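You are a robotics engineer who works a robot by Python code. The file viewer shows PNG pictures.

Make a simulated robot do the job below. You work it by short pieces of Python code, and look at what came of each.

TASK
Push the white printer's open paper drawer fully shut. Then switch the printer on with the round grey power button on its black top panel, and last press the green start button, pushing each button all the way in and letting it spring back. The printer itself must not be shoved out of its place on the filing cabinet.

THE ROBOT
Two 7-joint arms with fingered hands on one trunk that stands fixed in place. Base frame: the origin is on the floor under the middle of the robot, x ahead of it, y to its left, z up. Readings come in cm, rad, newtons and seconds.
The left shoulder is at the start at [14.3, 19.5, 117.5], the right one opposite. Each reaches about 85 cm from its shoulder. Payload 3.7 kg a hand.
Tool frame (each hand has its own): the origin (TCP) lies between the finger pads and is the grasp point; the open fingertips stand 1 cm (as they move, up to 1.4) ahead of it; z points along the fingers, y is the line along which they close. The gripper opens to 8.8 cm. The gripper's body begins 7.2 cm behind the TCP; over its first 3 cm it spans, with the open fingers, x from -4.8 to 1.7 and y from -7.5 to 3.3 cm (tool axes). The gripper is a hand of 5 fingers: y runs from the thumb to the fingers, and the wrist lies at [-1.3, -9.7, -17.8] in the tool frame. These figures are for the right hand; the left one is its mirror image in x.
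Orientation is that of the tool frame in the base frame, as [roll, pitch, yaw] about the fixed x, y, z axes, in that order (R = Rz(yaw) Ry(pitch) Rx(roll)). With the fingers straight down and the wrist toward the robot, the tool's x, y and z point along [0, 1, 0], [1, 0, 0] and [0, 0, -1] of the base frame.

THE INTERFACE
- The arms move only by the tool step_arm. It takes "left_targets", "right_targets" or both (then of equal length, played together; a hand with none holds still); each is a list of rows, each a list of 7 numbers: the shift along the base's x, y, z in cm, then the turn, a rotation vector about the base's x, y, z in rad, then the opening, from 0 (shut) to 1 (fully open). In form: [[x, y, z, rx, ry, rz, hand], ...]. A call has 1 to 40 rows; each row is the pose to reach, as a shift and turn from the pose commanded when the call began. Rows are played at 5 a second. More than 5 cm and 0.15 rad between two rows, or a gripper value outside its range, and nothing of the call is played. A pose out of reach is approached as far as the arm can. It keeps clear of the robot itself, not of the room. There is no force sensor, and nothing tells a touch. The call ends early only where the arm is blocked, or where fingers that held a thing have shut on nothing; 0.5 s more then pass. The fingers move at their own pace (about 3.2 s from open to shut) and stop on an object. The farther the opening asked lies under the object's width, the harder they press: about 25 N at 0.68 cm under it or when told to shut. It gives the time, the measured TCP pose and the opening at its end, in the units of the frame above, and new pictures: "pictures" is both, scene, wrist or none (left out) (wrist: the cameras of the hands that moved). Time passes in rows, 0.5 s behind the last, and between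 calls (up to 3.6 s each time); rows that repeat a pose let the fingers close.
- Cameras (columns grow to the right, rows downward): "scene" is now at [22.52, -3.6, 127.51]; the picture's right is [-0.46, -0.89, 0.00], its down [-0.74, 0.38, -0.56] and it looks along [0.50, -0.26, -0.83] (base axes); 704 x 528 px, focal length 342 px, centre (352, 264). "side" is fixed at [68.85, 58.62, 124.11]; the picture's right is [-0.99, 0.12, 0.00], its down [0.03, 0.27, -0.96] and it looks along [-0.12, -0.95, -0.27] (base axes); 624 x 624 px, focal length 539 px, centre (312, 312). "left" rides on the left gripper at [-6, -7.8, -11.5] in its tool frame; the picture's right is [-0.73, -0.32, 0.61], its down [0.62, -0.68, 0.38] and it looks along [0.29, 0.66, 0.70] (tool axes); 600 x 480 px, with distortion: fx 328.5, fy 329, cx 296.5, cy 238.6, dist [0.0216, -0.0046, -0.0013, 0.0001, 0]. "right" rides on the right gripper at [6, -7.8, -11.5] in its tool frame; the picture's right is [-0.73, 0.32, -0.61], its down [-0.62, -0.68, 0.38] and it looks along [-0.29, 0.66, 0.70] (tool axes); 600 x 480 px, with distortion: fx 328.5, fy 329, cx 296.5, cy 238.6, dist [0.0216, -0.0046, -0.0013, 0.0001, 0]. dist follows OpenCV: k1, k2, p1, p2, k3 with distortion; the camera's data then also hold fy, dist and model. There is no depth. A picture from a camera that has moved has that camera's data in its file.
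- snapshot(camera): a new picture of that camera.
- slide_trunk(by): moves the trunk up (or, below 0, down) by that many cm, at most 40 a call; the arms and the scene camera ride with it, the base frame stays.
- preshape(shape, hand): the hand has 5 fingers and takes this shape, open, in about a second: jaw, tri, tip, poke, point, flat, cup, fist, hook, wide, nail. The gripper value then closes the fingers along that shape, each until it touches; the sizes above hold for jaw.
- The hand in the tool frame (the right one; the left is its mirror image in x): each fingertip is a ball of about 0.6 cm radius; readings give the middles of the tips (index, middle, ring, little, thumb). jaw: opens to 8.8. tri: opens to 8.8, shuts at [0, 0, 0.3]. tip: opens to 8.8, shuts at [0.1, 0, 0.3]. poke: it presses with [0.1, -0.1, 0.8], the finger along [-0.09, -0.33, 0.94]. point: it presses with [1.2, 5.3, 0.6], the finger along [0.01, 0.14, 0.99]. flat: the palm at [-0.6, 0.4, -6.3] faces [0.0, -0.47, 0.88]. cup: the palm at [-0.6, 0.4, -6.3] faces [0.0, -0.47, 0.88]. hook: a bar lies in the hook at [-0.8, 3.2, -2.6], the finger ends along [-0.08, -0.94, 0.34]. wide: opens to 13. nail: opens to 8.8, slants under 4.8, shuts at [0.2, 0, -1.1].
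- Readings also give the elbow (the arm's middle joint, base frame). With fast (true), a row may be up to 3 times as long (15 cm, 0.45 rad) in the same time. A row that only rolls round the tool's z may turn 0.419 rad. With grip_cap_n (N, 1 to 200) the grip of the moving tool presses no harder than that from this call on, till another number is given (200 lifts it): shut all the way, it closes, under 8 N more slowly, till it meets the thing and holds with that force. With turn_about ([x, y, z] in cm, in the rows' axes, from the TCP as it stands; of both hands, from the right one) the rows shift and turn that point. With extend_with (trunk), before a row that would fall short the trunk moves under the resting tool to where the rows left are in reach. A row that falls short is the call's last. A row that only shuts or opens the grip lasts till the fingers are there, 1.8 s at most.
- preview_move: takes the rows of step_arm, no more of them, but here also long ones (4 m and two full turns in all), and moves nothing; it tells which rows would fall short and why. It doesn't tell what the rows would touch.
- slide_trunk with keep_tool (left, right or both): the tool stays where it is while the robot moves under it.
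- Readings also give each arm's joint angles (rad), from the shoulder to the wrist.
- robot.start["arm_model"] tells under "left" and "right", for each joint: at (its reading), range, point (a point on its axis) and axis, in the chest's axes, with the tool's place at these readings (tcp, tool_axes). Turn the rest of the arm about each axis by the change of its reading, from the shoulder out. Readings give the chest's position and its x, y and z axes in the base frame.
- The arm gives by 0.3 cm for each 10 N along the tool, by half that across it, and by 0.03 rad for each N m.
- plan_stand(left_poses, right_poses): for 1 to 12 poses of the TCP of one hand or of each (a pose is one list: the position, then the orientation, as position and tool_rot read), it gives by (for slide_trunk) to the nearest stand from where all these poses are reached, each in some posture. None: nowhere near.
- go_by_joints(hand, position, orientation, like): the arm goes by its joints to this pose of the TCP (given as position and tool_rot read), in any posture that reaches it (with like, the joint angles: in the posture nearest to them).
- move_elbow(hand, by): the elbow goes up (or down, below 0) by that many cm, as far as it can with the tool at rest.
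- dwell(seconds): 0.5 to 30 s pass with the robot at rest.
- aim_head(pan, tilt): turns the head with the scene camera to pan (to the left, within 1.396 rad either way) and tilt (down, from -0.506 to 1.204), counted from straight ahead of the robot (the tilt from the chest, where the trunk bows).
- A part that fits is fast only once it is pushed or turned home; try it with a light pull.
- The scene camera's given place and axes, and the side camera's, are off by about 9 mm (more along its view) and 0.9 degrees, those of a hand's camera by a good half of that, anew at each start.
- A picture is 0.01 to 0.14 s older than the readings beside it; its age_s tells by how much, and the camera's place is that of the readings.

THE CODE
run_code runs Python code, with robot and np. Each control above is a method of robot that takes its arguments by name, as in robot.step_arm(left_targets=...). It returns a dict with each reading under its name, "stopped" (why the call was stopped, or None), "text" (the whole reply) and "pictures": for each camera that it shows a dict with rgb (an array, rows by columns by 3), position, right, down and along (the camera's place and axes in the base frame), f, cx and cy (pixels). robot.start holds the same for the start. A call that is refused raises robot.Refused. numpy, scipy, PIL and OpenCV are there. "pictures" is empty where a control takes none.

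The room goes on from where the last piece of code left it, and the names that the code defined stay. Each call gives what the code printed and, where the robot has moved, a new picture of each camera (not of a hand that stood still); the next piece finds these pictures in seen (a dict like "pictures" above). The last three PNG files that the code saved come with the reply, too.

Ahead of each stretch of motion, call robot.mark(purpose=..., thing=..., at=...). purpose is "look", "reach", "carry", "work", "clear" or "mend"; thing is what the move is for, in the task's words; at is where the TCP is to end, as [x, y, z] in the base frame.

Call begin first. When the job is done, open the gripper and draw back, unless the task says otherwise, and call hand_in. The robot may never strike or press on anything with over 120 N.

Request:
begin()

```text
The code runs in /workdir/runs/start0.
time: 0.0
left_position: [61.53, -4.92, 117.57]
left_tool_rot: [3.141, -0.001, 1.571]
left_opening: 8.78
left_shape: jaw
left_fingertips: [[-0.48, 4.97, 0.24], [0.82, 4.99, 0.29], [2.33, 5.05, 0.04], [3.58, 4.79, -1.58], [0.04, -5.0, 0.14]]
left_joint angles: [1.852, 0.133, -0.969, 1.66, 0.862, -2.011, 1.148]
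left_elbow: [47.51, 21.82, 117.87]
right_position: [41.04, -43.43, 120.38]
right_tool_rot: [-3.139, 0.0, 1.57]
right_opening: 8.8
right_shape: jaw
right_fingertips: [[0.47, 4.96, 0.22], [-0.9, 4.98, 0.35], [-2.27, 5.06, -0.04], [-3.63, 4.87, -1.55], [-0.02, -4.95, 0.08]]
right_joint angles: [0.353, 1.344, 0.955, 2.114, 1.58, -1.95, 0.38]
right_elbow: [16.21, -52.42, 112.27]
trunk travel left (down, up): [-19.6, 22.0]
chest position: [12.47, -0.04, 118.02]
chest axes: [[0.9499, 0.0004, -0.3126], [-0.0004, 1.0, 0.0], [0.3126, 0.0001, 0.9499]]
head pan, tilt: [-0.478, 0.977]
at 0 s; pictures: scene, right, left, side
```

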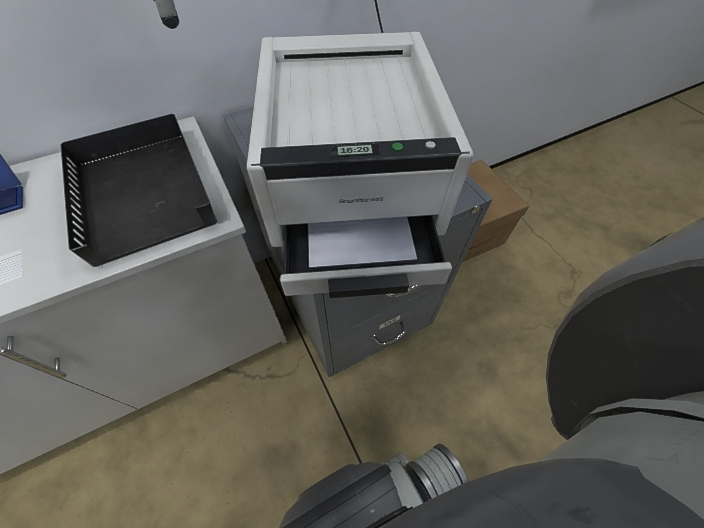

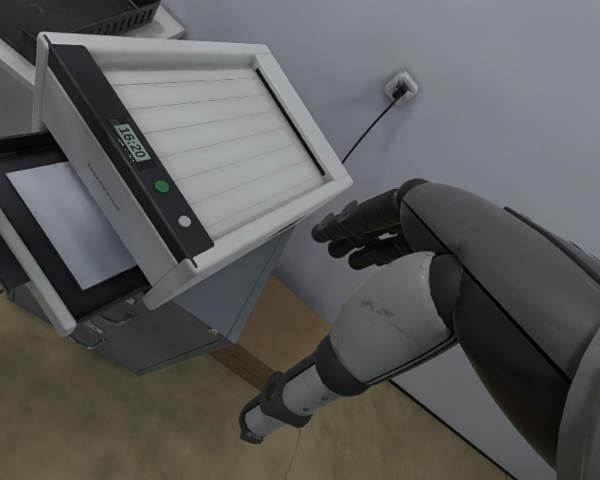

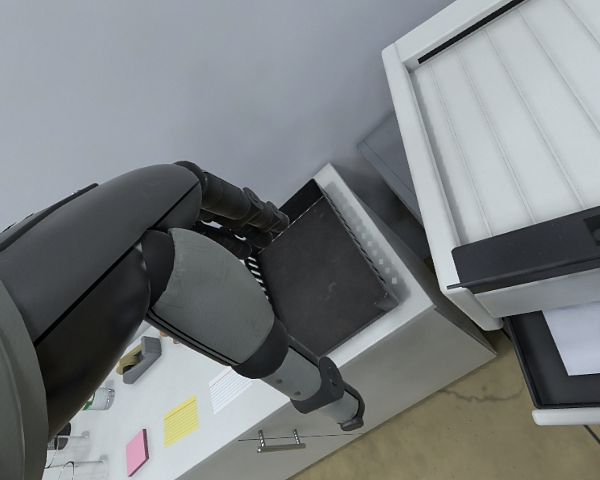

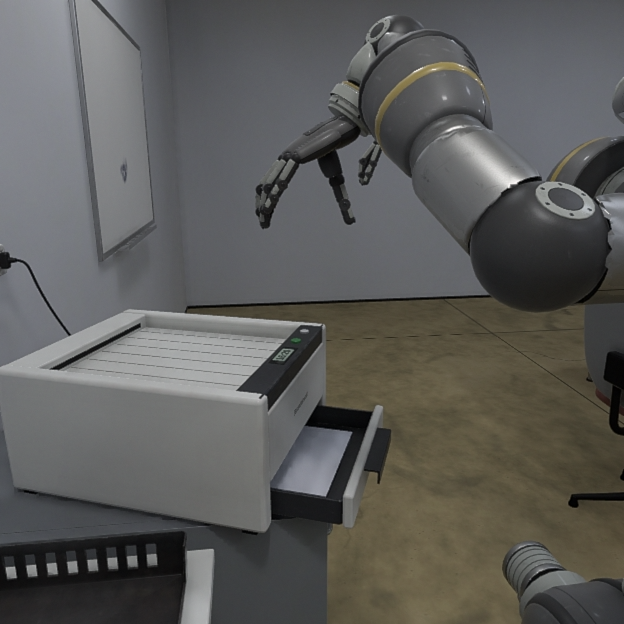

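```python
from PIL import Image
import json
S=robot.start
print(S.keys())
for k,p in S['pictures'].items():
    print(k,{a:(b if a!='rgb' else b.shape) for a,b in p.items()})
    Image.fromarray(p['rgb']).save(f's0_{k}.png')
print(S['arm_model'])
def crop(p,box,sc,name):
    im=Image.fromarray(p['rgb']).crop(box); im=im.resize((im.width*sc,im.height*sc),Image.BICUBIC); im.save(name)
P0=S['pictures']
crop(P0['scene'],(230,120,490,320),5,'a.png')
crop(P0['side'],(200,290,420,550),4,'b.png')
crop(P0['right'],(0,100,260,360),4,'c.png')
```

```text
dict_keys(['stopped', 'text', 'time', 'left_position', 'left_tool_rot', 'left_opening', 'left_shape', 'left_fingertips', 'left_joint angles', 'left_elbow', 'right_position', 'right_tool_rot', 'right_opening', 'right_shape', 'right_fingertips', 'right_joint angles', 'right_elbow', 'trunk travel left (down, up)', 'chest position', 'chest axes', 'head pan, tilt', 'pictures', 'arm_model'])
scene {'position': array([ 22.52,  -3.6 , 127.51]), 'right': array([-0.4604, -0.8877,  0.    ]), 'down': array([-0.7363,  0.3818, -0.5586]), 'along': array([ 0.4959, -0.2572, -0.8294]), 'f': 342.3, 'cx': 352.0, 'cy': 264.0, 'age_s': 0.128, 'rgb': (528, 704, 3)}
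right {'position': array([ 33.4 , -37.39, 131.73]), 'right': array([ 0.3253, -0.7254,  0.6065]), 'down': array([-0.6815, -0.6246, -0.3814]), 'along': array([ 0.6555, -0.2894, -0.6976]), 'f': 328.5, 'cx': 296.5, 'cy': 238.6, 'fy': 329.0, 'dist': array([ 0.0216, -0.0046, -0.0013,  0.0001,  0.    ]), 'model': 'radial', 'age_s': 0.115, 'rgb': (480, 600, 3)}
left {'position': array([ 53.99, -10.77, 129.16]), 'right': array([-0.3215, -0.7259, -0.608 ]), 'down': array([-0.6813,  0.6233, -0.3839]), 'along': array([ 0.6576,  0.2909, -0.695 ]), 'f': 328.5, 'cx': 296.5, 'cy': 238.6, 'fy': 329.0, 'dist': array([ 0.0216, -0.0046, -0.0013,  0.0001,  0.    ]), 'model': 'radial', 'age_s': 0.137, 'rgb': (480, 600, 3)}
side {'position': array([ 68.85,  58.62, 124.11]), 'right': array([-0.9923,  0.124 ,  0.    ]), 'down': array([ 0.0339,  0.2715, -0.9618]), 'along': array([-0.1192, -0.9544, -0.2737]), 'f': 539.2, 'cx': 312.0, 'cy': 312.0, 'age_s': 0.134, 'rgb': (624, 624, 3)}
{'left': {'at': [1.85249, 0.13334, -0.96866, 1.66033, 0.86219, -2.0101, 1.14825], 'range': [[-1.15192, 2.96706], [-0.40143, 2.56563], [-2.56563, 2.56563], [0.03491, 2.51327], [-2.86234, 2.86234], [-2.00713, 2.00713], [-3.00197, 3.00197]], 'point': [[2.0, 12.5, 0.0], [2.0, 19.5, 0.0], [11.5, 20.83, 2.75], [33.53, 21.47, 10.89], [35.01, 13.54, 17.25], [32.15, -3.71, 28.69], [36.66, -3.7, 25.55]], 'axis': [[0.0, -1.0, 0.0], [-0.278, 0.0, 0.9606], [-0.952, -0.133, -0.2756], [0.3015, -0.5613, -0.7707], [0.1371, 0.8255, -0.5476], [-0.5202, -0.4104, -0.7489], [-0.8212, -0.0003, 0.5706]], 'slides': [False, False, False, False, False, False, False], 'tcp': [46.91, -4.96, 14.83], 'tool_axes': [[-0.0004, 1.0, -0.0001], [0.9499, 0.0004, 0.3125], [0.3125, 0.0, -0.9499]]}, 'right': {'at': [0.35186, 1.34373, 0.95452, 2.11307, 1.57865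, -1.94883, 0.38066], 'range': [[-1.15192, 2.96706], [-0.40143, 2.56563], [-2.56563, 2.56563], [0.03491, 2.51327], [-2.86234, 2.86234], [-2.00713, 2.00713], [-3.00197, 3.00197]], 'point': [[2.0, -12.5, 0.0], [2.0, -19.5, 0.0], [2.77, -29.23, -2.11], [5.39, -52.48, -4.2], [7.87, -51.87, 5.76], [11.84, -44.65, 24.96], [16.35, -44.65, 21.81]], 'axis': [[0.0, -1.0, 0.0], [-0.9387, 0.0, -0.3447], [0.0776, -0.9743, -0.2113], [-0.9601, -0.1301, 0.2474], [0.19, 0.3456, 0.919], [0.2126, -0.9283, 0.3051], [0.8207, 0.0002, -0.5713]], 'slides': [False, False, False, False, False, False, False], 'tcp': [26.58, -43.39, 11.08], 'tool_axes': [[-0.0003, 1.0, -0.0002], [0.9502, 0.0004, 0.3116], [0.3116, -0.0001, -0.9502]]}}
at 0 s; pictures: a.png, b.png, c.png
```

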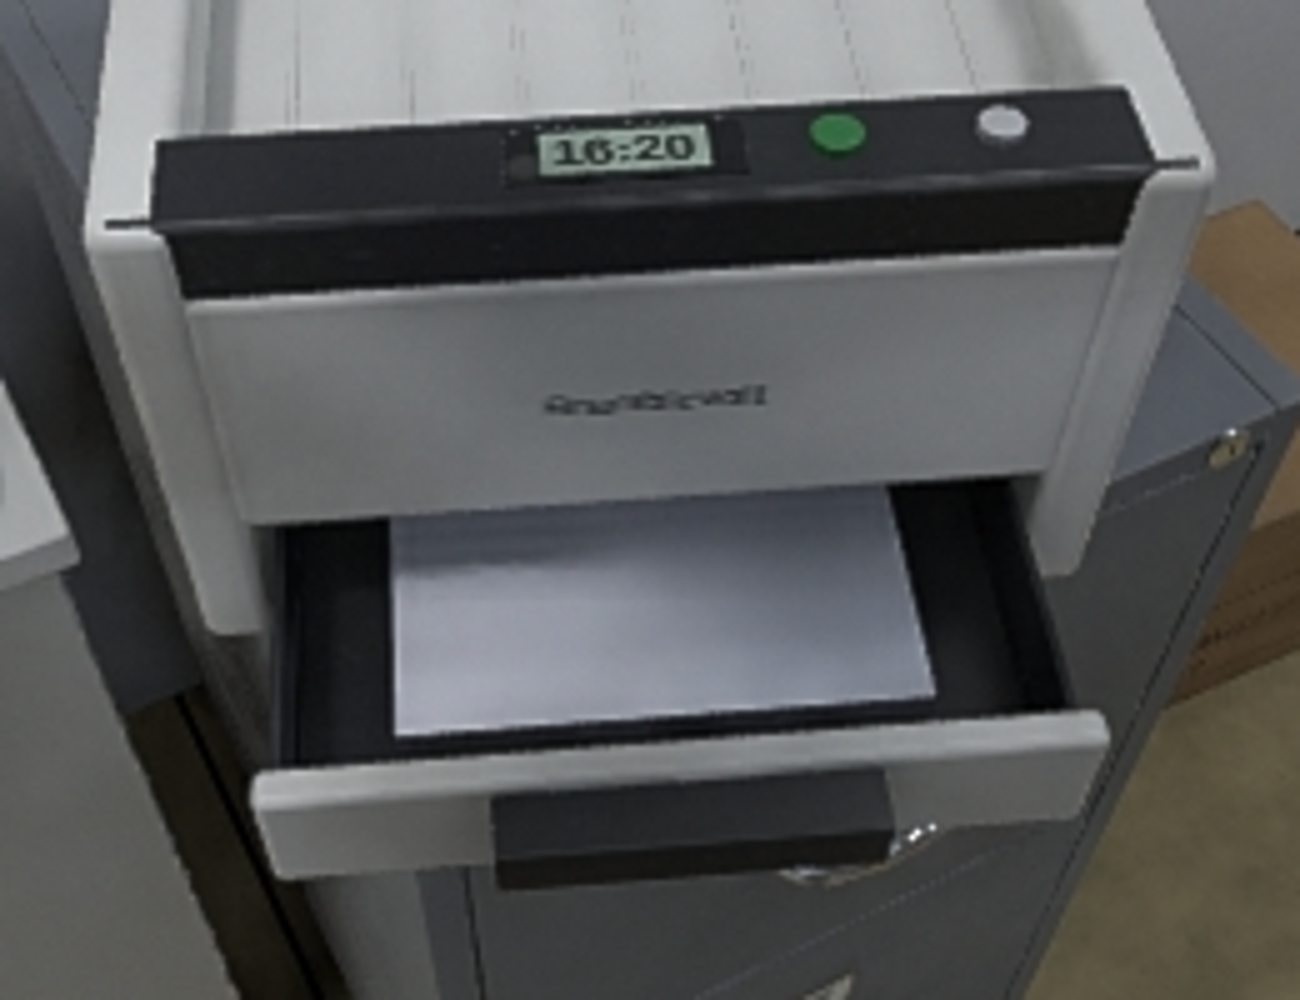

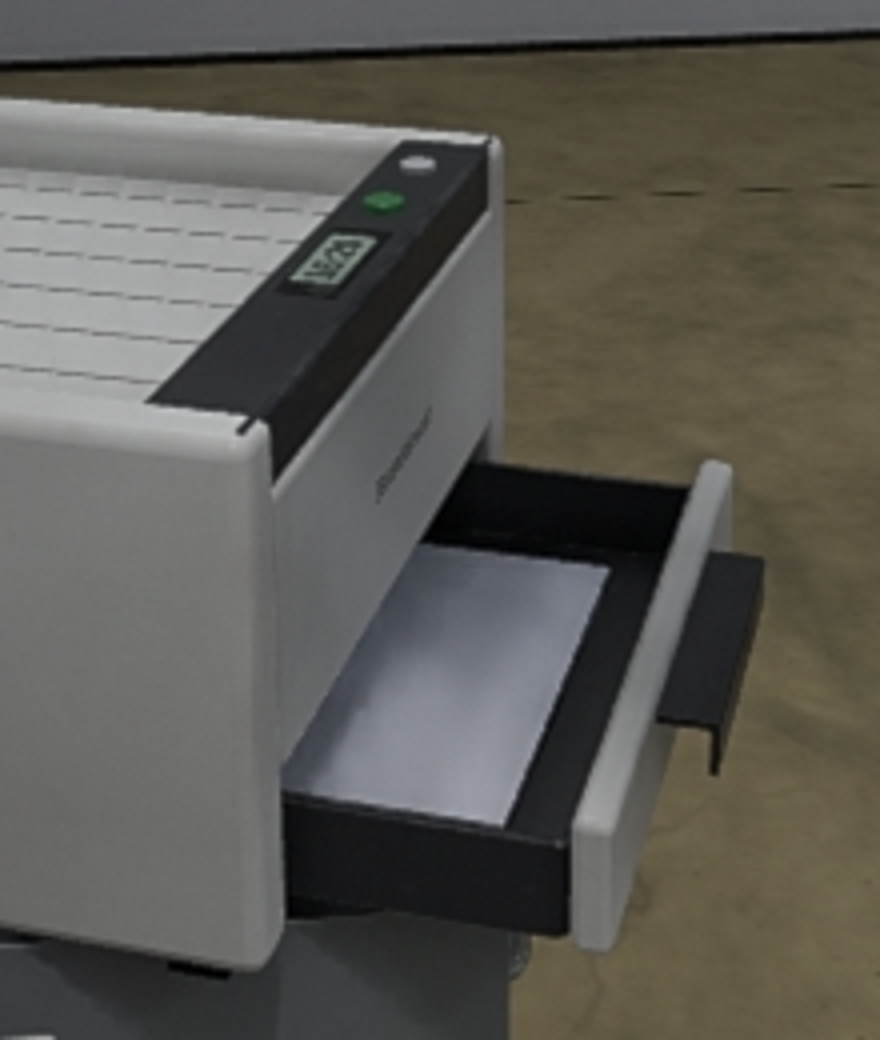

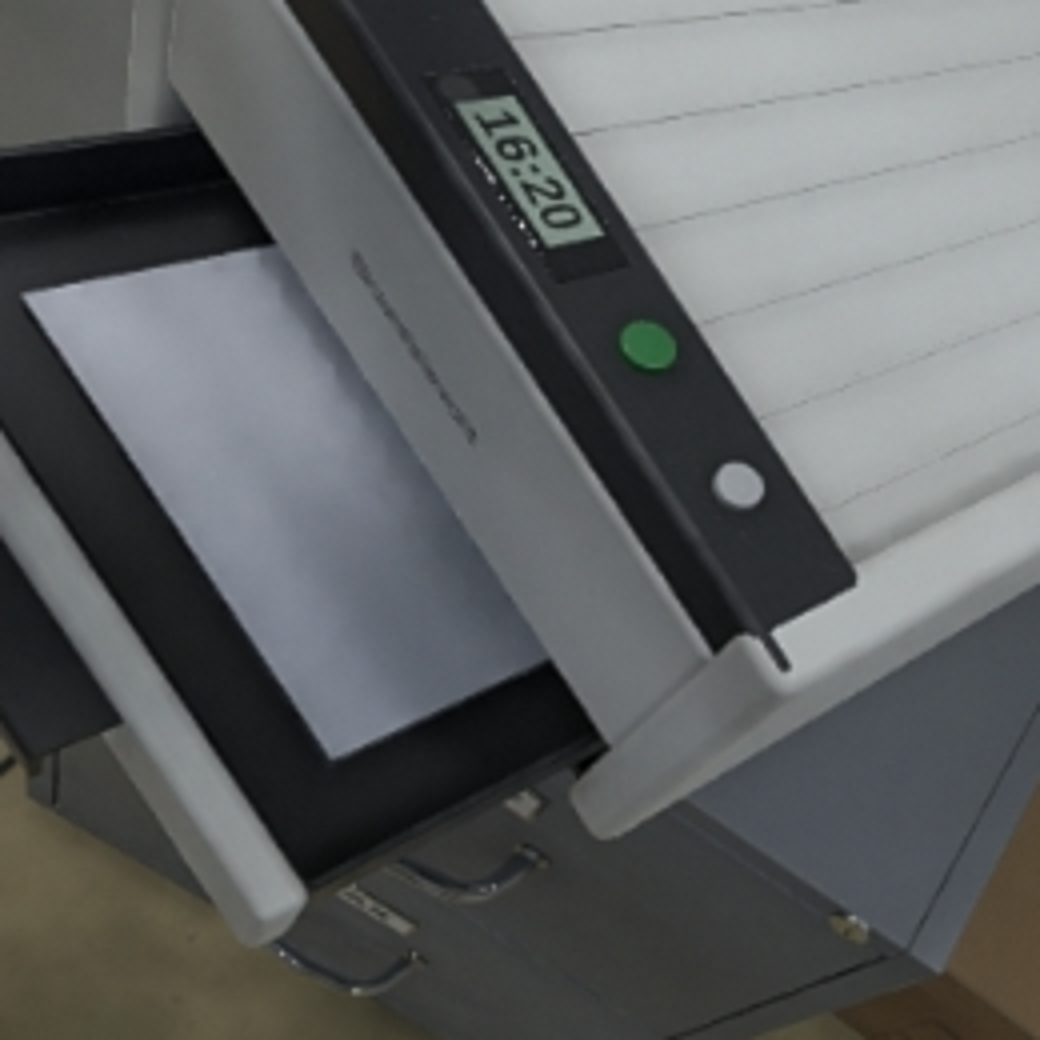

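```python
crop(P0['left'],(360,180,600,450),4,'a.png')
crop(P0['right'],(0,0,380,200),3,'b.png')
crop(P0['scene'],(230,20,490,170),5,'c.png')
```

```text
at 0 s; pictures: a.png, b.png, c.png
```

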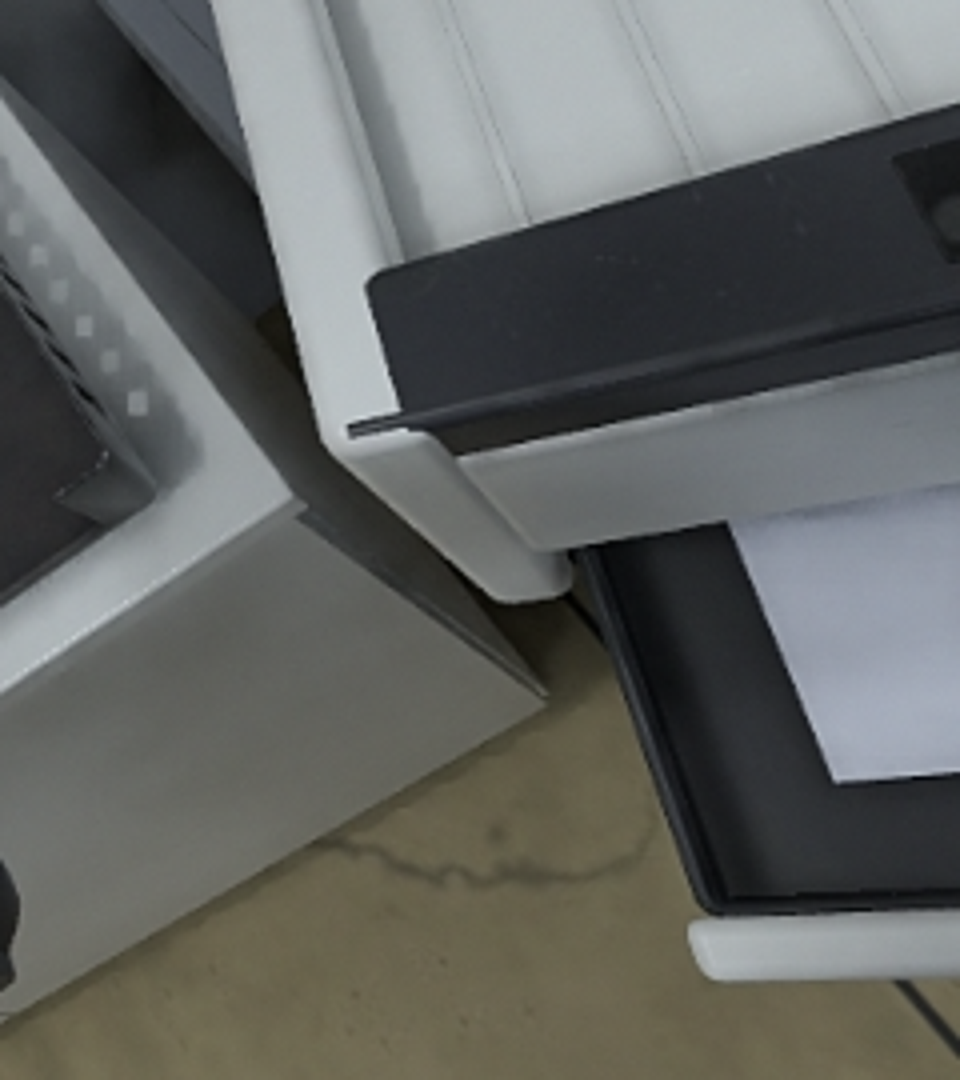

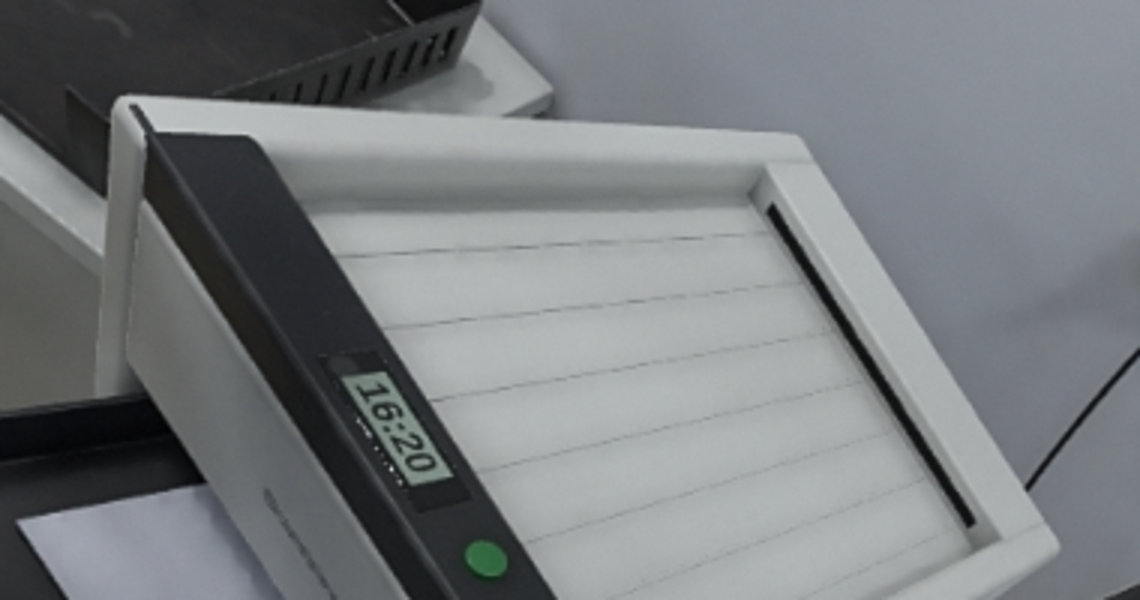

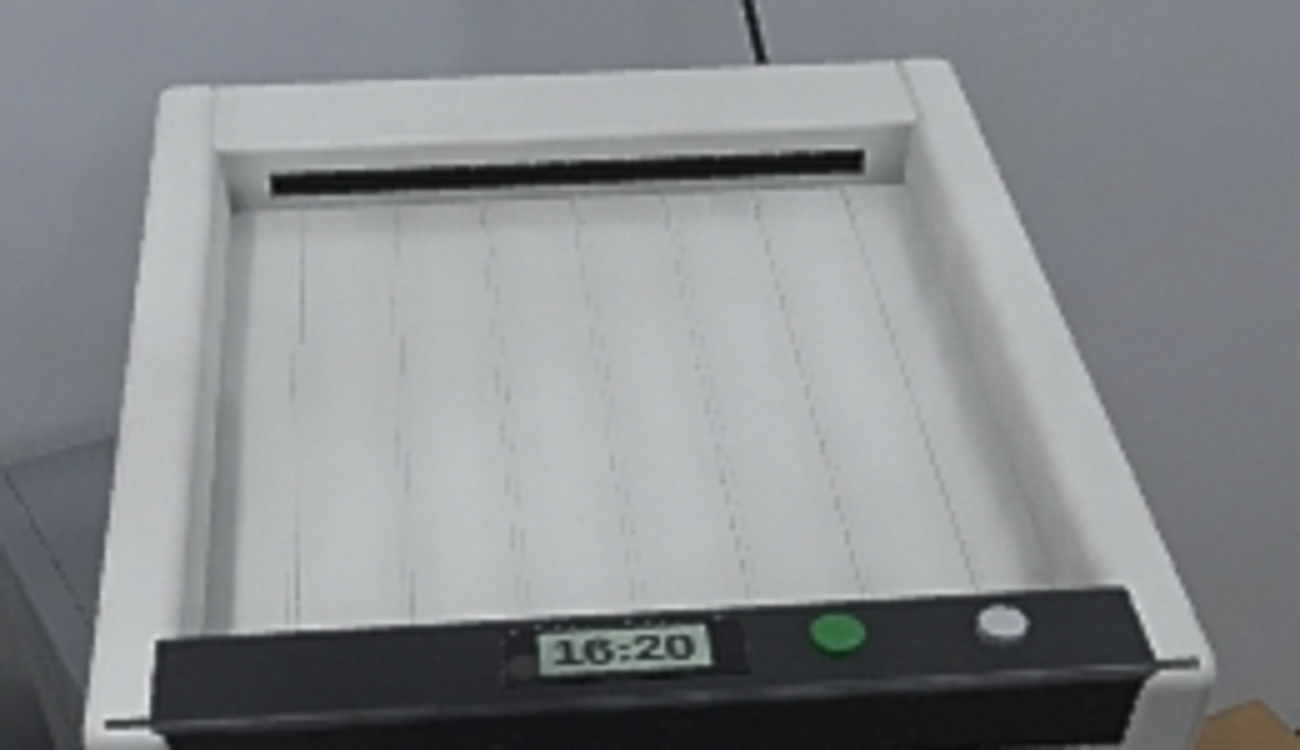

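```python
import cv2
from scipy.optimize import least_squares
from scipy.spatial.transform import Rotation as Rot
np.set_printoptions(precision=3,suppress=True)
def camR(p): 
    M=np.array([p['right'],p['down'],p['along']]).T
    u,s,vt=np.linalg.svd(M); return u@vt
def proj(p,X,e=np.zeros(6)):
    R0=camR(p); R=R0@Rot.from_rotvec(e[3:]).as_matrix(); c=p['position']+R0@e[:3]
    q=(np.atleast_2d(X)-c)@R
    x=q[:,0]/q[:,2]; y=q[:,1]/q[:,2]
    if 'dist' in p:
        k1,k2,p1,p2,k3=p['dist']; r2=x*x+y*y; d=1+k1*r2+k2*r2*r2
        x,y=x*d+2*p1*x*y+p2*(r2+2*x*x), y*d+p1*(r2+2*y*y)+2*p2*x*y
    return np.stack([p['f']*x+p['cx'],p.get('fy',p['f'])*y+p['cy']],1)
def ray(p,uv,e=np.zeros(6)):
    R0=camR(p); R=R0@Rot.from_rotvec(e[3:]).as_matrix(); c=p['position']+R0@e[:3]
    K=np.array([[p['f'],0,p['cx']],[0,p.get('fy',p['f']),p['cy']],[0,0,1]])
    xy=cv2.undistortPoints(np.array([[uv]],float),K,np.array(p.get('dist',np.zeros(5)),float))[0,0]
    d=R@np.array([xy[0],xy[1],1]); return c,d/np.linalg.norm(d)
def tri(rs):
    A=sum(np.eye(3)-np.outer(d,d) for c,d in rs); b=sum((np.eye(3)-np.outer(d,d))@c for c,d in rs)
    return np.linalg.solve(A,b)
sc=lambda x,y:('scene',(230+x/5,120+y/5)); sc2=lambda x,y:('scene',(230+x/5,20+y/5))
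sd=lambda x,y:('side',(200+x/4,290+y/4)); rt=lambda x,y:('right',(x/4,100+y/4)); rt2=lambda x,y:('right',(x/3,y/3)); lf=lambda x,y:('left',(360+x/4,180+y/4))
obs={'green':[sc(838,131),sd(384,200),rt(649,344)],
'grey':[sc(1003,122),sd(417,161),rt(740,484)],
'pRL':[sc(157,141),sd(146,402),rt2(253,136),lf(364,277)],
'pRR':[sc(1126,87),sd(403,141),rt(858,581)],
'wL':[sc(105,224),sd(238,433),rt2(132,105),lf(348,430)],
'wR':[sc(1199,162),sd(495,138),rt(787,668)],
'papL':[sc(396,736),rt(22,295),lf(836,782)],
'papR':[sc(935,693),sd(609,567),rt(333,759)],
'hTL':[sc(497,850),sd(719,727)],
'hTR':[sc(893,828),sd(765,559),rt(30,757)],
'hBL':[sc(499,890),sd(716,775)],
'hRL':[sc(493,797),sd(659,719)],
'hRR':[sc(884,768),sd(711,551)],
'slotL':[sc2(270,174),rt2(773,203)],
'slotR':[sc2(865,150),rt2(977,522)],
'lcdRL':[sc(538,134),sd(289,279),rt(515,95)],
'lcdRR':[sc(706,124),sd(335,233),rt(604,234)],
'lcdFR':[sc(712,165),sd(378,237),rt(548,248)],
'lcdFL':[sc(540,176),sd(338,285),rt(457,102)],
'lock':[sc(1229,448),rt(850,928)],
'cabcorner':[('scene',(286,341)),lf(548,701)],
'frontBL':[sc(247,525),lf(535,551),rt2(127,358)],
}
names=list(obs); cams=['scene','side','right','left']
X0=np.array([tri([ray(P0[c],uv) for c,uv in obs[n]]) for n in names])
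sig={'scene':[.5,.5,.8,.009,.009,.009],'side':[.5,.5,.8,.009,.009,.009],'right':[.3,.3,.45,.005,.005,.005],'left':[.3,.3,.45,.005,.005,.005]}
def res(v):
    E=v[:24].reshape(4,6); X=v[24:].reshape(-1,3); r=[]
    for i,n in enumerate(names):
        for c,uv in obs[n]: r+=list((proj(P0[c],X[i],E[cams.index(c)])[0]-uv)/0.5)
    for j,c in enumerate(cams): r+=list(E[j]/sig[c])
    g=lambda n:X[names.index(n)]
    r+=[(g('pRL')[2]-g('pRR')[2])/.05,(g('wL')[2]-g('wR')[2])/.05,(g('papL')[2]-g('papR')[2])/.05,(g('slotL')[2]-g('slotR')[2])/.05]
    return np.array(r)
sol=least_squares(res,np.r_[np.zeros(24),X0.ravel()],loss='soft_l1')
E=dict(zip(cams,sol.x[:24].reshape(4,6))); X=dict(zip(names,sol.x[24:].reshape(-1,3)))
print(E)
for i,n in enumerate(names): print(n,X0[i],X[n],[np.round(proj(P0[c],X[n],E[c])[0]-uv,1).tolist() for c,uv in obs[n]])
```

```text
{'scene': array([-0.13 , -0.543, -1.284,  0.001,  0.003,  0.001]), 'side': array([-0.611,  0.23 , -0.089,  0.002,  0.   ,  0.006]), 'right': array([-0.08 , -0.054, -0.428,  0.009, -0.007, -0.003]), 'left': array([ 0.462,  0.052, -0.062,  0.   ,  0.001, -0.001])}
green [ 60.729 -32.27   92.668] [ 61.004 -32.044  93.058] [[-0.1, 0.1], [0.1, -0.1], [0.1, 0.0]]
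grey [ 58.636 -37.338  92.712] [ 58.883 -37.162  93.085] [[0.0, -0.1], [0.4, 0.4], [0.2, -0.2]]
pRL [ 71.371 -12.361  92.269] [ 71.431 -12.179  92.686] [[0.1, -0.4], [-0.3, 0.2], [-0.2, 0.2], [0.0, 0.3]]
pRR [ 58.774 -42.48   92.19 ] [ 58.984 -42.28   92.666] [[-0.5, -0.1], [0.5, -0.4], [0.2, 0.1]]
wL [68.155 -9.474 92.221] [68.203 -9.299 92.642] [[-0.0, 0.1], [0.4, 0.0], [0.3, -0.1], [-0.1, 0.0]]
wR [ 54.357 -42.125  92.299] [ 54.629 -42.042  92.648] [[-0.1, 0.1], [-0.4, -0.2], [-0.1, 0.2]]
papL [ 59.141 -13.048  71.769] [ 58.412 -13.059  73.836] [[0.3, -0.3], [-0.2, -0.1], [-0.0, 0.0]]
papR [ 50.18  -32.692  73.633] [ 50.442 -32.547  73.846] [[0.1, 0.1], [-0.0, 0.2], [0.1, -0.1]]
hTL [ 49.389 -13.252  77.452] [ 50.02  -13.495  77.158] [[-0.1, 1.2], [-0.4, -0.3]]
hTR [ 44.387 -26.394  77.014] [ 44.606 -26.257  77.207] [[0.1, 0.0], [0.1, 0.0], [0.1, -0.1]]
hBL [ 49.3   -13.177  75.229] [ 49.978 -13.444  74.974] [[0.0, -0.5], [0.3, 0.2]]
hRL [ 51.487 -14.101  77.361] [ 52.178 -14.366  77.135] [[-0.0, 0.4], [-0.2, -0.2]]
hRR [ 46.275 -26.579  77.631] [ 46.851 -27.309  77.222] [[-0.0, 0.0], [-0.0, -0.0]]
slotL [105.624 -28.658  88.734] [102.213 -27.851  91.317] [[0.0, 0.0], [0.0, -0.0]]
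slotR [ 95.399 -55.018  88.33 ] [ 91.811 -52.883  91.317] [[0.1, 0.1], [0.0, -0.1]]
lcdRL [ 65.433 -23.721  92.401] [ 65.737 -23.388  92.809] [[-0.0, -0.1], [-0.0, -0.0], [-0.1, 0.1]]
lcdRR [ 63.207 -28.775  92.489] [ 63.501 -28.507  92.886] [[0.0, 0.1], [-0.1, -0.1], [-0.0, 0.0]]
lcdFR [ 61.388 -27.99   92.445] [ 61.673 -27.733  92.82 ] [[0.1, -0.0], [0.2, 0.2], [0.1, -0.2]]
lcdFL [ 63.561 -22.887  92.381] [ 63.88  -22.571  92.767] [[0.1, -0.3], [-0.4, -0.0], [-0.5, 0.2]]
lock [ 59.42  -56.581  66.109] [ 58.005 -54.819  69.589] [[0.0, 0.0], [0.0, -0.0]]
cabcorner [77.617 -3.422  2.056] [76.928 -3.839  4.41 ] [[0.2, -0.0], [-0.1, 0.1]]
frontBL [ 68.19  -10.876  76.17 ] [ 67.119 -10.894  78.299] [[-0.6, 0.1], [0.3, -0.4], [-0.2, 0.0]]
at 0 s; pictures: none, as the robot has not moved
```

```python
u=(X['wL']-X['wR'])+(X['pRL']-X['pRR']); u[2]=0; u/=np.linalg.norm(u); ez=np.array([0,0,1.]); n=np.cross(u,ez)
O=(X['wL']+X['wR'])/2; O[2]=0
F=np.array([n,u,ez]).T
toP=lambda x:(np.array(x)-O)@F
toB=lambda q:O+np.array(q)@F.T
print(n,u,O)
for k in X: print(k,toP(X[k]))
def hit(p,uv,e,axis,val):
    c,d=ray(p,uv,e); c=toP(c); d=d@F; return c+d*(val-c[axis])/d[axis]
for nm,ob in {'drawerTFL':[sc(252,803),sd(612,835)],'drawerTBL':[sc(252,773),sd(572,822),lf(688,922)],'drawerTFR':[sc(1110,737),sd(733,464),rt(262,925)],'drawerTBR':[sc(1100,708),sd(702,460),rt(308,897)],'drawerBFL':[sc(275,880),sd(614,951)],'postBL':[sc(210,635),sd(262,970),lf(503,603)],'postBR':[sc(1080,570),rt(603,840)]}.items():
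    print(nm,toP(tri([ray(P0[c],uv,E[c]) for c,uv in ob])))
def Rtool(p,yaw=0):
    z=n*np.cos(p)-ez*np.sin(p); y=n*np.sin(p)+ez*np.cos(p); return Rot.from_rotvec(ez*yaw).as_matrix()@np.array([np.cross(y,z),y,z]).T
cmdP=np.array(S['right_position']); cmdR=Rot.from_euler('xyz',S['right_tool_rot']).as_matrix()
def rows(poses,g):
    return [[*map(float,p-cmdP),*map(float,Rot.from_matrix(R@cmdR.T).as_rotvec()),g] for p,R in poses]
def bez(pts,t):
    pts=[np.array(p,float) for p in pts]
    while len(pts)>1: pts=[a+(b-a)*t for a,b in zip(pts,pts[1:])]
    return pts[0]
def path(ctrl,R1,N,tip=np.zeros(3)):
    rv=Rot.from_matrix(R1@cmdR.T).as_rotvec(); out=[]
    for i in range(1,N+1):
        t=i/N; s=t*t*(3-2*t); R=Rot.from_rotvec(rv*s).as_matrix()@cmdR
        out.append((bez([cmdP+cmdR@tip]+list(ctrl),s)-R@tip,R))
    return out
mid=np.array([-0.9,4.98,0.33])
for pit in (35,45):
    R1=Rtool(np.radians(pit))
    ps=path([toB([-19,-2,92]),toB([-18.3,0,76.1])],R1,22,mid)
    rw=rows(ps,1.0); print(np.linalg.norm(np.diff(np.array(rw)[:,:3],axis=0),axis=1).max(),ps[-1][0])
    print(robot.preview_move(right_targets=rw+rows([(ps[-1][0]+n*k,R1) for k in (4,8,12,15)],1.0))['text'])
```

```text
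[ 0.924 -0.383  0.   ] [0.383 0.924 0.   ] [ 61.416 -25.671   0.   ]
green [ 2.058 -6.046 93.058]
grey [  2.056 -11.586  93.085]
pRL [ 4.092 16.296 92.686]
pRR [  4.107 -16.276  92.666]
wL [ 0.008 17.723 92.642]
wR [ -0.008 -17.723  92.648]
papL [-7.6   10.503 73.836]
papR [ -7.508 -10.551  73.846]
hTL [-15.186   6.891  77.158]
hTR [-15.307  -6.972  77.207]
hBL [-15.245   6.921  74.974]
hRL [-12.859   6.911  77.135]
hRR [-12.83   -7.086  77.222]
slotL [38.528 13.592 91.317]
slotR [ 38.493 -13.515  91.317]
lcdRL [ 3.119  3.762 92.809]
lcdRR [ 3.011 -1.823 92.886]
lcdFR [ 1.027 -1.807 92.82 ]
lcdFL [ 1.091  3.806 92.767]
lock [  8.    -28.236  69.589]
cabcorner [ 5.981 26.105  4.41 ]
frontBL [-0.384 15.834 78.299]
drawerTFL [-12.612  15.317  77.537]
drawerTBL [-11.289  15.246  77.679]
drawerTFR [-12.679 -15.273  77.73 ]
drawerTBR [-11.245 -15.221  77.725]
drawerBFL [-12.852  15.278  72.629]
postBL [-0.438 18.281 71.625]
postBR [ -0.334 -18.461  71.939]
4.0766341437103035 [ 41.963 -16.642  72.21 ]
right hand would fall short: row 6, 7, 8, 9, 10, 11, 12, 13, 14, 15, 16, 17, 18, 19, 20, 21, 22, 23, 24, 25, 26 (row 6: joint 4 at its end (1 is at the shoulder); short by 3.4 cm and 0.052 rad; another posture of the arm reaches the last pose; with extend_with the robot looks for a place from which the rows are in reach)
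right fingertips at the last pose, as now bent (base frame): [[58.8, -23.0, 76.0], [58.4, -24.4, 76.1], [57.6, -25.6, 76.2], [55.8, -26.2, 77.0], [53.3, -21.3, 68.0]]
4.039573934939201 [ 41.383 -16.402  72.812]
right hand would fall short: row 6, 7, 8, 9, 10, 11, 12, 13, 14, 15, 16, 17, 18, 19, 20, 21, 22, 23, 24, 25, 26 (row 6: joint 4 at its end (1 is at the shoulder); short by 3.1 cm and 0.035 rad; another posture of the arm reaches the last pose; with extend_with the robot looks for a place from which the rows are in reach)
right fingertips at the last pose, as now bent (base frame): [[58.8, -23.0, 76.1], [58.4, -24.4, 76.1], [57.7, -25.6, 76.3], [56.0, -26.3, 77.3], [52.1, -20.8, 69.1]]
at 0 s; pictures: scene, side
```

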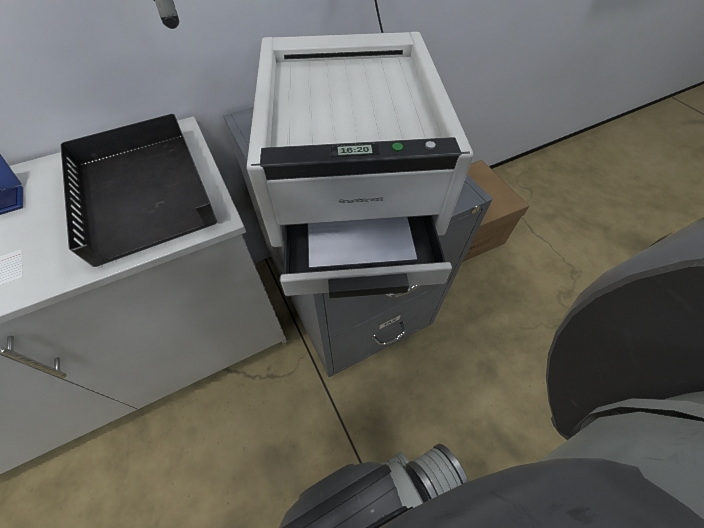

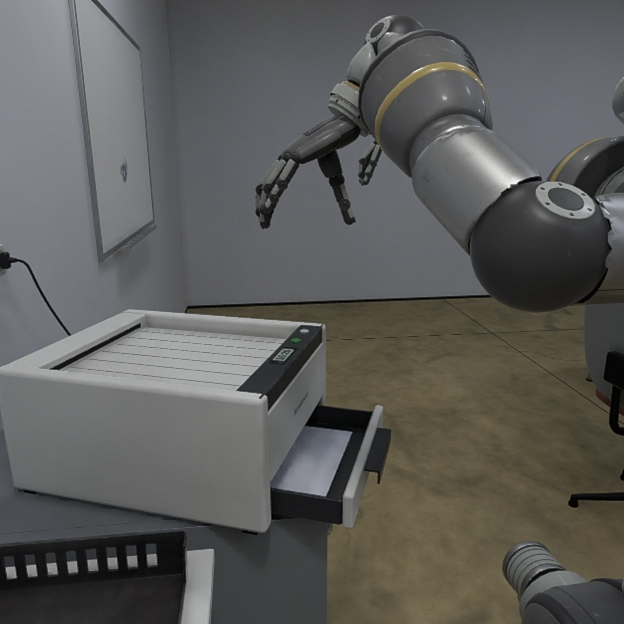

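```python
wr=np.array([-1.3,-9.7,-17.8]); sh=np.array([14.3,-19.5,117.5])
for pit,yw,c1,c2 in [(40,10,[-5,-22,100],[-20,-10,80]),(45,10,[-3,-18,100],[-20,-6,82])]:
    R1=Rtool(np.radians(pit),np.radians(yw))
    ps=path([toB(c1),toB(c2),toB([-18.3,0,76.1])],R1,22,mid)
    rw=rows(ps,1.0); print(np.linalg.norm(np.diff(np.array(rw)[:,:3],axis=0),axis=1).max(),ps[-1][0])
    for p,R in ps[1::2]: print(toP(p+R@mid),p+R@wr,np.linalg.norm(p+R@wr-sh))
    print(robot.preview_move(right_targets=rw+rows([(ps[-1][0]+n*k,R1) for k in (4,8,12,15)],1.0))['text'])
```

```text
4.285167306048957 [ 41.33  -17.044  72.497]
[ -6.968 -23.037 118.637] [ 31.164 -44.568 136.505] 35.69313727254739
[ -6.908 -22.598 114.81 ] [ 30.415 -43.878 131.816] 32.54112470913016
[ -7.447 -21.505 109.164] [ 28.983 -42.189 124.782] 27.989801757817805
[ -8.918 -19.517 102.418] [ 26.893 -39.19  116.168] 23.41039456538989
[-11.225 -16.618  95.384] [ 24.461 -34.948 106.876] 21.324862431535422
[-13.877 -13.043  88.874] [ 22.221 -29.921  97.868] 23.59577736385709
[-16.225  -9.208  83.542] [ 20.708 -24.8    90.001] 28.728842232286834
[-17.767  -5.599  79.748] [ 20.204 -20.278  83.86 ] 34.16308709373381
[-18.386  -2.652  77.476] [ 20.574 -16.848  79.658] 38.45032779862857
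[-18.392  -0.702  76.398] [ 21.287 -14.738  77.281] 41.09801967377387
[-18.3  -0.   76.1] [ 21.649 -14.015  76.508] 42.004952634381034
right hand would fall short: row 8, 9, 10, 11, 12, 13, 14, 15, 16, 17, 18, 19, 20, 21, 22, 23, 24, 25, 26 (row 8: joint 4 at its end (1 is at the shoulder); short by 3.9 cm and 0.052 rad; another posture of the arm reaches the last pose; with extend_with the robot looks for a place from which the rows are in reach)
right fingertips at the last pose, as now bent (base frame): [[58.6, -23.0, 76.1], [58.4, -24.4, 76.1], [57.9, -25.7, 76.3], [56.3, -26.6, 77.1], [52.2, -22.1, 68.5]]
4.233549939140041 [ 41.037 -16.979  72.812]
[ -6.835 -22.764 118.64 ] [ 31.428 -44.37  136.539] 35.697980165826
[ -6.472 -21.644 114.851] [ 31.312 -43.174 131.978] 32.54983269919141
[ -6.715 -19.714 109.328] [ 30.594 -40.839 125.219] 27.93634413071365
[ -8.036 -16.994 102.797] [ 29.037 -37.236 117.035] 23.064400733257308
[-10.389 -13.673  96.021] [ 26.804 -32.599 108.268] 20.32642213026079
[-13.241 -10.098  89.71 ] [ 24.403 -27.504  99.759] 21.928726205559645
[-15.846  -6.686  84.425] [ 22.455 -22.675  92.239] 26.73401547162969
[-17.603  -3.808  80.48 ] [ 21.387 -18.739  86.218] 32.08346662593084
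[-18.345  -1.697  77.912] [ 21.222 -16.024  81.935] 36.398427371294275
[-18.389  -0.429  76.532] [ 21.551 -14.519  79.396] 39.10641901745084
[-18.3  -0.   76.1] [ 21.77  -14.042  78.54 ] 40.043884613187664
right hand would fall short: row 8, 9, 10, 11, 12, 13, 14, 15, 16, 17, 18, 19, 20, 21, 22, 23, 24, 25, 26 (row 8: joint 4 at its end (1 is at the shoulder); short by 4.1 cm and 0.052 rad; another posture of the arm reaches the last pose; with extend_with the robot looks for a place from which the rows are in reach)
right fingertips at the last pose, as now bent (base frame): [[58.6, -23.0, 76.1], [58.4, -24.4, 76.1], [57.9, -25.7, 76.3], [56.4, -26.7, 77.3], [51.6, -21.9, 69.1]]
at 0 s; pictures: scene, side
```

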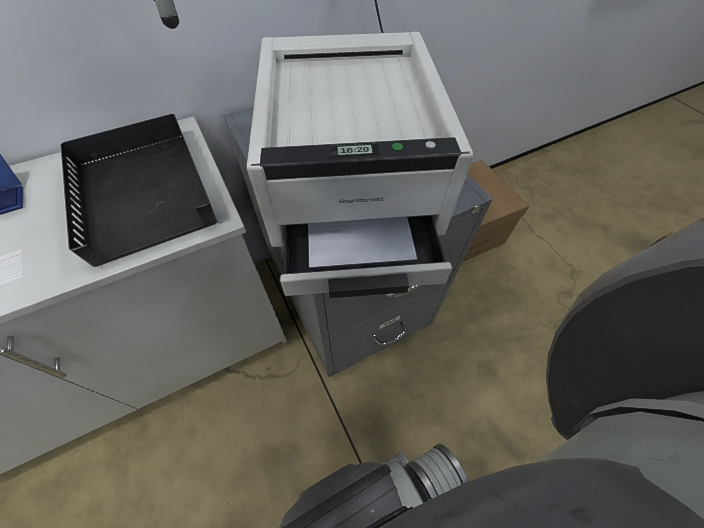

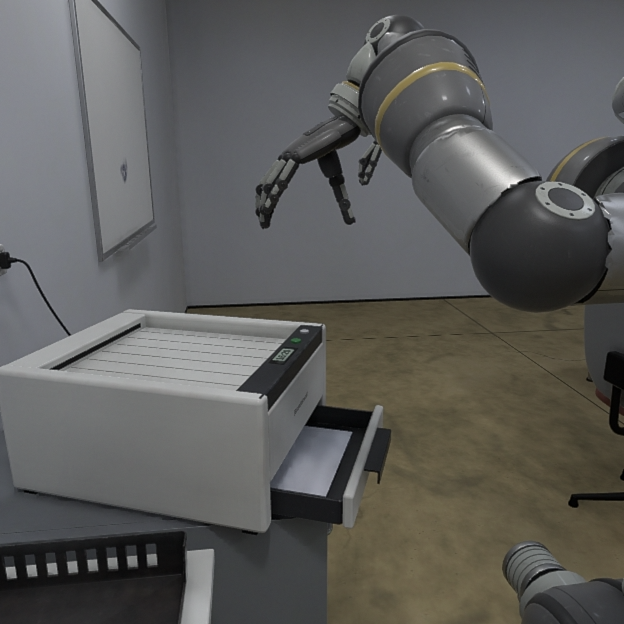

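```python
for pit,yw,c1,c2 in [(42,12,[-3,-28,102],[-19,-24,76]),(45,22.5,[-3,-26,102],[-19,-22,77])]:
    R1=Rtool(np.radians(pit),np.radians(yw))
    ps=path([toB(c1),toB(c2),toB([-18.3,0,76.1])],R1,24,mid)
    rw=rows(ps,1.0); print(np.linalg.norm(np.diff(np.array(rw)[:,:3],axis=0),axis=1).max(),ps[-1][0])
    for p,R in ps[1::2]: print(toP(p+R@mid),p+R@wr,np.linalg.norm(p+R@wr-sh))
    print(robot.preview_move(right_targets=rw+rows([(ps[-1][0]+n*k,R1) for k in (4,8,12,15)],1.0))['text'])
    eu=lambda R:list(Rot.from_matrix(R).as_euler('xyz'))
    Rb=Rtool(np.pi/2,np.radians(yw))
    print(robot.plan_stand(right_poses=[[*ps[-1][0],*eu(R1)],[*(ps[-1][0]+15*n),*eu(R1)],[*X['grey'],*eu(Rb)],[*X['green'],*eu(Rb)]])['text'])
```

```text
3.9798055605502083 [ 41.154 -17.133  72.62 ]
[ -6.868 -23.411 118.963] [ 31.182 -44.984 136.888] 36.19882944122418
[ -6.494 -24.065 115.912] [ 30.475 -45.515 133.138] 34.39384830713648
[ -6.502 -24.723 111.129] [ 29.069 -45.784 127.232] 31.680883549849458
[ -7.317 -24.937 104.996] [ 26.916 -45.237 119.58 ] 28.738699347334933
[ -9.043 -24.269  98.116] [ 24.257 -43.458 110.843] 26.78552482915159
[-11.423 -22.392  91.267] [ 21.594 -40.274 101.892] 26.988821612957253
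[-13.959 -19.186  85.253] [ 19.531 -35.801  93.659] 29.35102330089348
[-16.118 -14.828  80.692] [ 18.537 -30.441  86.92 ] 32.75350441662526
[-17.545  -9.828  77.835] [ 18.731 -24.836  82.095] 36.077859367824395
[-18.196  -5.009  76.494] [ 19.782 -19.791  79.161] 38.72995386529441
[-18.322  -1.394  76.124] [ 20.985 -16.18   77.731] 40.463744542086005
[-18.3  -0.   76.1] [ 21.528 -14.821  77.322] 41.09033929351094
every row is in reach
right fingertips at the last pose, as now bent (base frame): [[58.5, -23.0, 76.1], [58.4, -24.4, 76.1], [57.9, -25.7, 76.3], [56.4, -26.7, 77.2], [51.9, -22.2, 68.8]]
by: 0.0
3.914531407827372 [ 40.753 -17.77   72.812]
[ -6.868 -23.295 118.965] [ 31.245 -44.955 136.903] 36.21575647581845
[ -6.494 -23.653 115.927] [ 30.699 -45.429 133.21 ] 34.468407928834885
[ -6.502 -23.932 111.191] [ 29.5   -45.685 127.424] 31.86155281833989
[ -7.317 -23.785 105.146] [ 27.541 -45.238 119.967] 29.049064167086215
[ -9.043 -22.861  98.38 ] [ 25.013 -43.726 111.482] 27.163693930202328
[-11.423 -20.892  91.642] [ 22.383 -40.997 102.801] 27.267927353768307
[-13.959 -17.778  85.692] [ 20.241 -37.153  94.802] 29.36192392209436
[-16.118 -13.676  81.118] [ 19.069 -32.538  88.214] 32.410138912009586
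[-17.545  -9.037  78.169] [ 19.023 -27.708  83.439] 35.353112816222364
[-18.196  -4.597  76.684] [ 19.827 -23.359  80.473] 37.63577511192758
[-18.322  -1.278  76.181] [ 20.839 -20.245  78.98 ] 39.078358651806326
[-18.3  -0.   76.1] [ 21.308 -19.073  78.54 ] 39.58797929573128
every row is in reach
right fingertips at the last pose, as now bent (base frame): [[58.3, -23.0, 76.1], [58.4, -24.4, 76.1], [58.2, -25.8, 76.3], [56.9, -27.1, 77.3], [51.2, -23.5, 69.1]]
by: 0.0
at 0 s; pictures: scene, side
```

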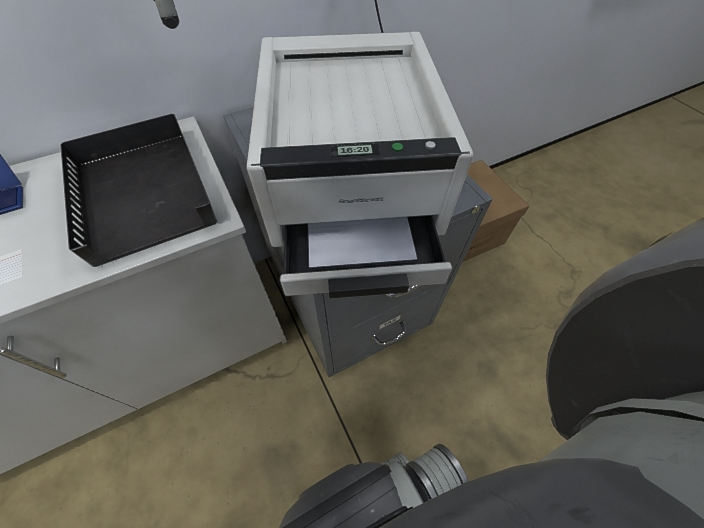

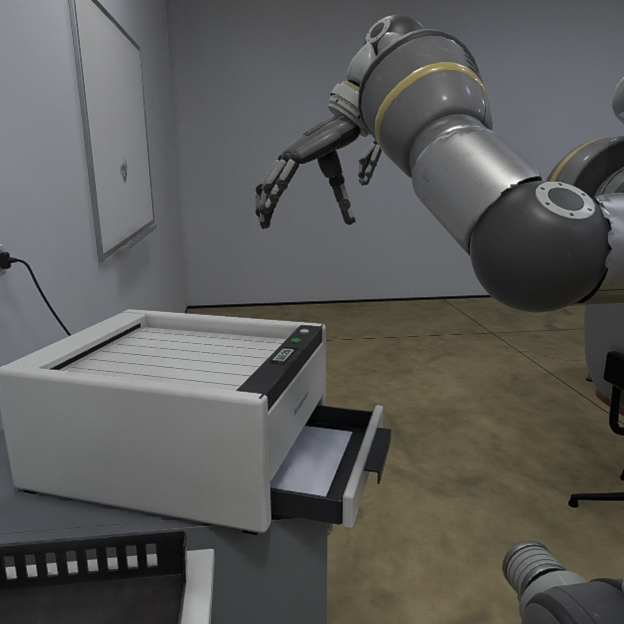

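```python
def go(ps,g,pics='none',**kw):
    global cmdP,cmdR,last
    r=robot.step_arm(right_targets=rows(ps,g),**kw)
    cmdP,cmdR=ps[-1][0].copy(),ps[-1][1].copy(); last=r
    print('stopped',r['stopped']); print('\n'.join(l for l in r['text'].split('\n') if not l.startswith('left_') or 'position' in l))
    Rm=Rot.from_euler('xyz',r['right_tool_rot']).as_matrix()
    print('err(P frame)',(np.array(r['right_position'])-cmdP)@F,Rot.from_matrix(Rm@cmdR.T).as_rotvec()@F)
    print('tips',toP(np.array(r['right_position'])+np.array(r['right_fingertips'])@Rm.T))
    return r
R1=Rtool(np.radians(42),np.radians(12))
ps=path([toB([-2,-28.5,102]),toB([-21.5,-24,76]),toB([-18.5,0,76.1])],R1,24,mid)
pv=robot.preview_move(right_targets=rows(ps+[(ps[-1][0]+n*k,R1) for k in (4,8,12,15)],1.0))['text']; print(pv)
if 'every row' in pv:
    robot.mark(purpose='reach',thing="printer's open paper drawer",at=[float(v) for v in ps[-1][0]])
    r1=go(ps,1.0)
```

```text
every row is in reach
right fingertips at the last pose, as now bent (base frame): [[58.3, -22.9, 76.1], [58.2, -24.3, 76.1], [57.8, -25.6, 76.3], [56.2, -26.7, 77.2], [51.7, -22.2, 68.8]]
stopped None
time: 5.2
left_position: [61.49, -4.91, 117.59]
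right_position: [40.98, -17.09, 72.67]
right_tool_rot: [2.306, 0.004, 1.387]
right_opening: 8.81
right_shape: jaw
right_fingertips: [[0.47, 4.96, 0.22], [-0.9, 4.98, 0.35], [-2.27, 5.06, -0.04], [-3.63, 4.87, -1.55], [-0.02, -4.95, 0.08]]
right_joint angles: [-0.379, 0.18, -0.293, 1.937, 1.138, 0.586, -1.079]
right_elbow: [-5.07, -24.54, 90.53]
right joints allow a turn about the tool's z of: [0.698, -3.84]
trunk travel left (down, up): [-19.6, 22.0]
chest position: [12.26, 0.0, 118.15]
chest axes: [[0.951, 0.0, -0.3093], [0.0, 1.0, -0.0001], [0.3093, 0.0001, 0.951]]
head pan, tilt: [-0.478, 0.977]
err(P frame) [ 0.023 -0.026  0.05 ] [-0.004  0.001 -0.001]
tips [[-18.85    1.307  76.199]
 [-18.458  -0.011  76.132]
 [-18.405  -1.398  76.459]
 [-19.344  -2.984  77.336]
 [-25.347  -0.6    68.945]]
at 5 s; pictures: scene, right, side
```

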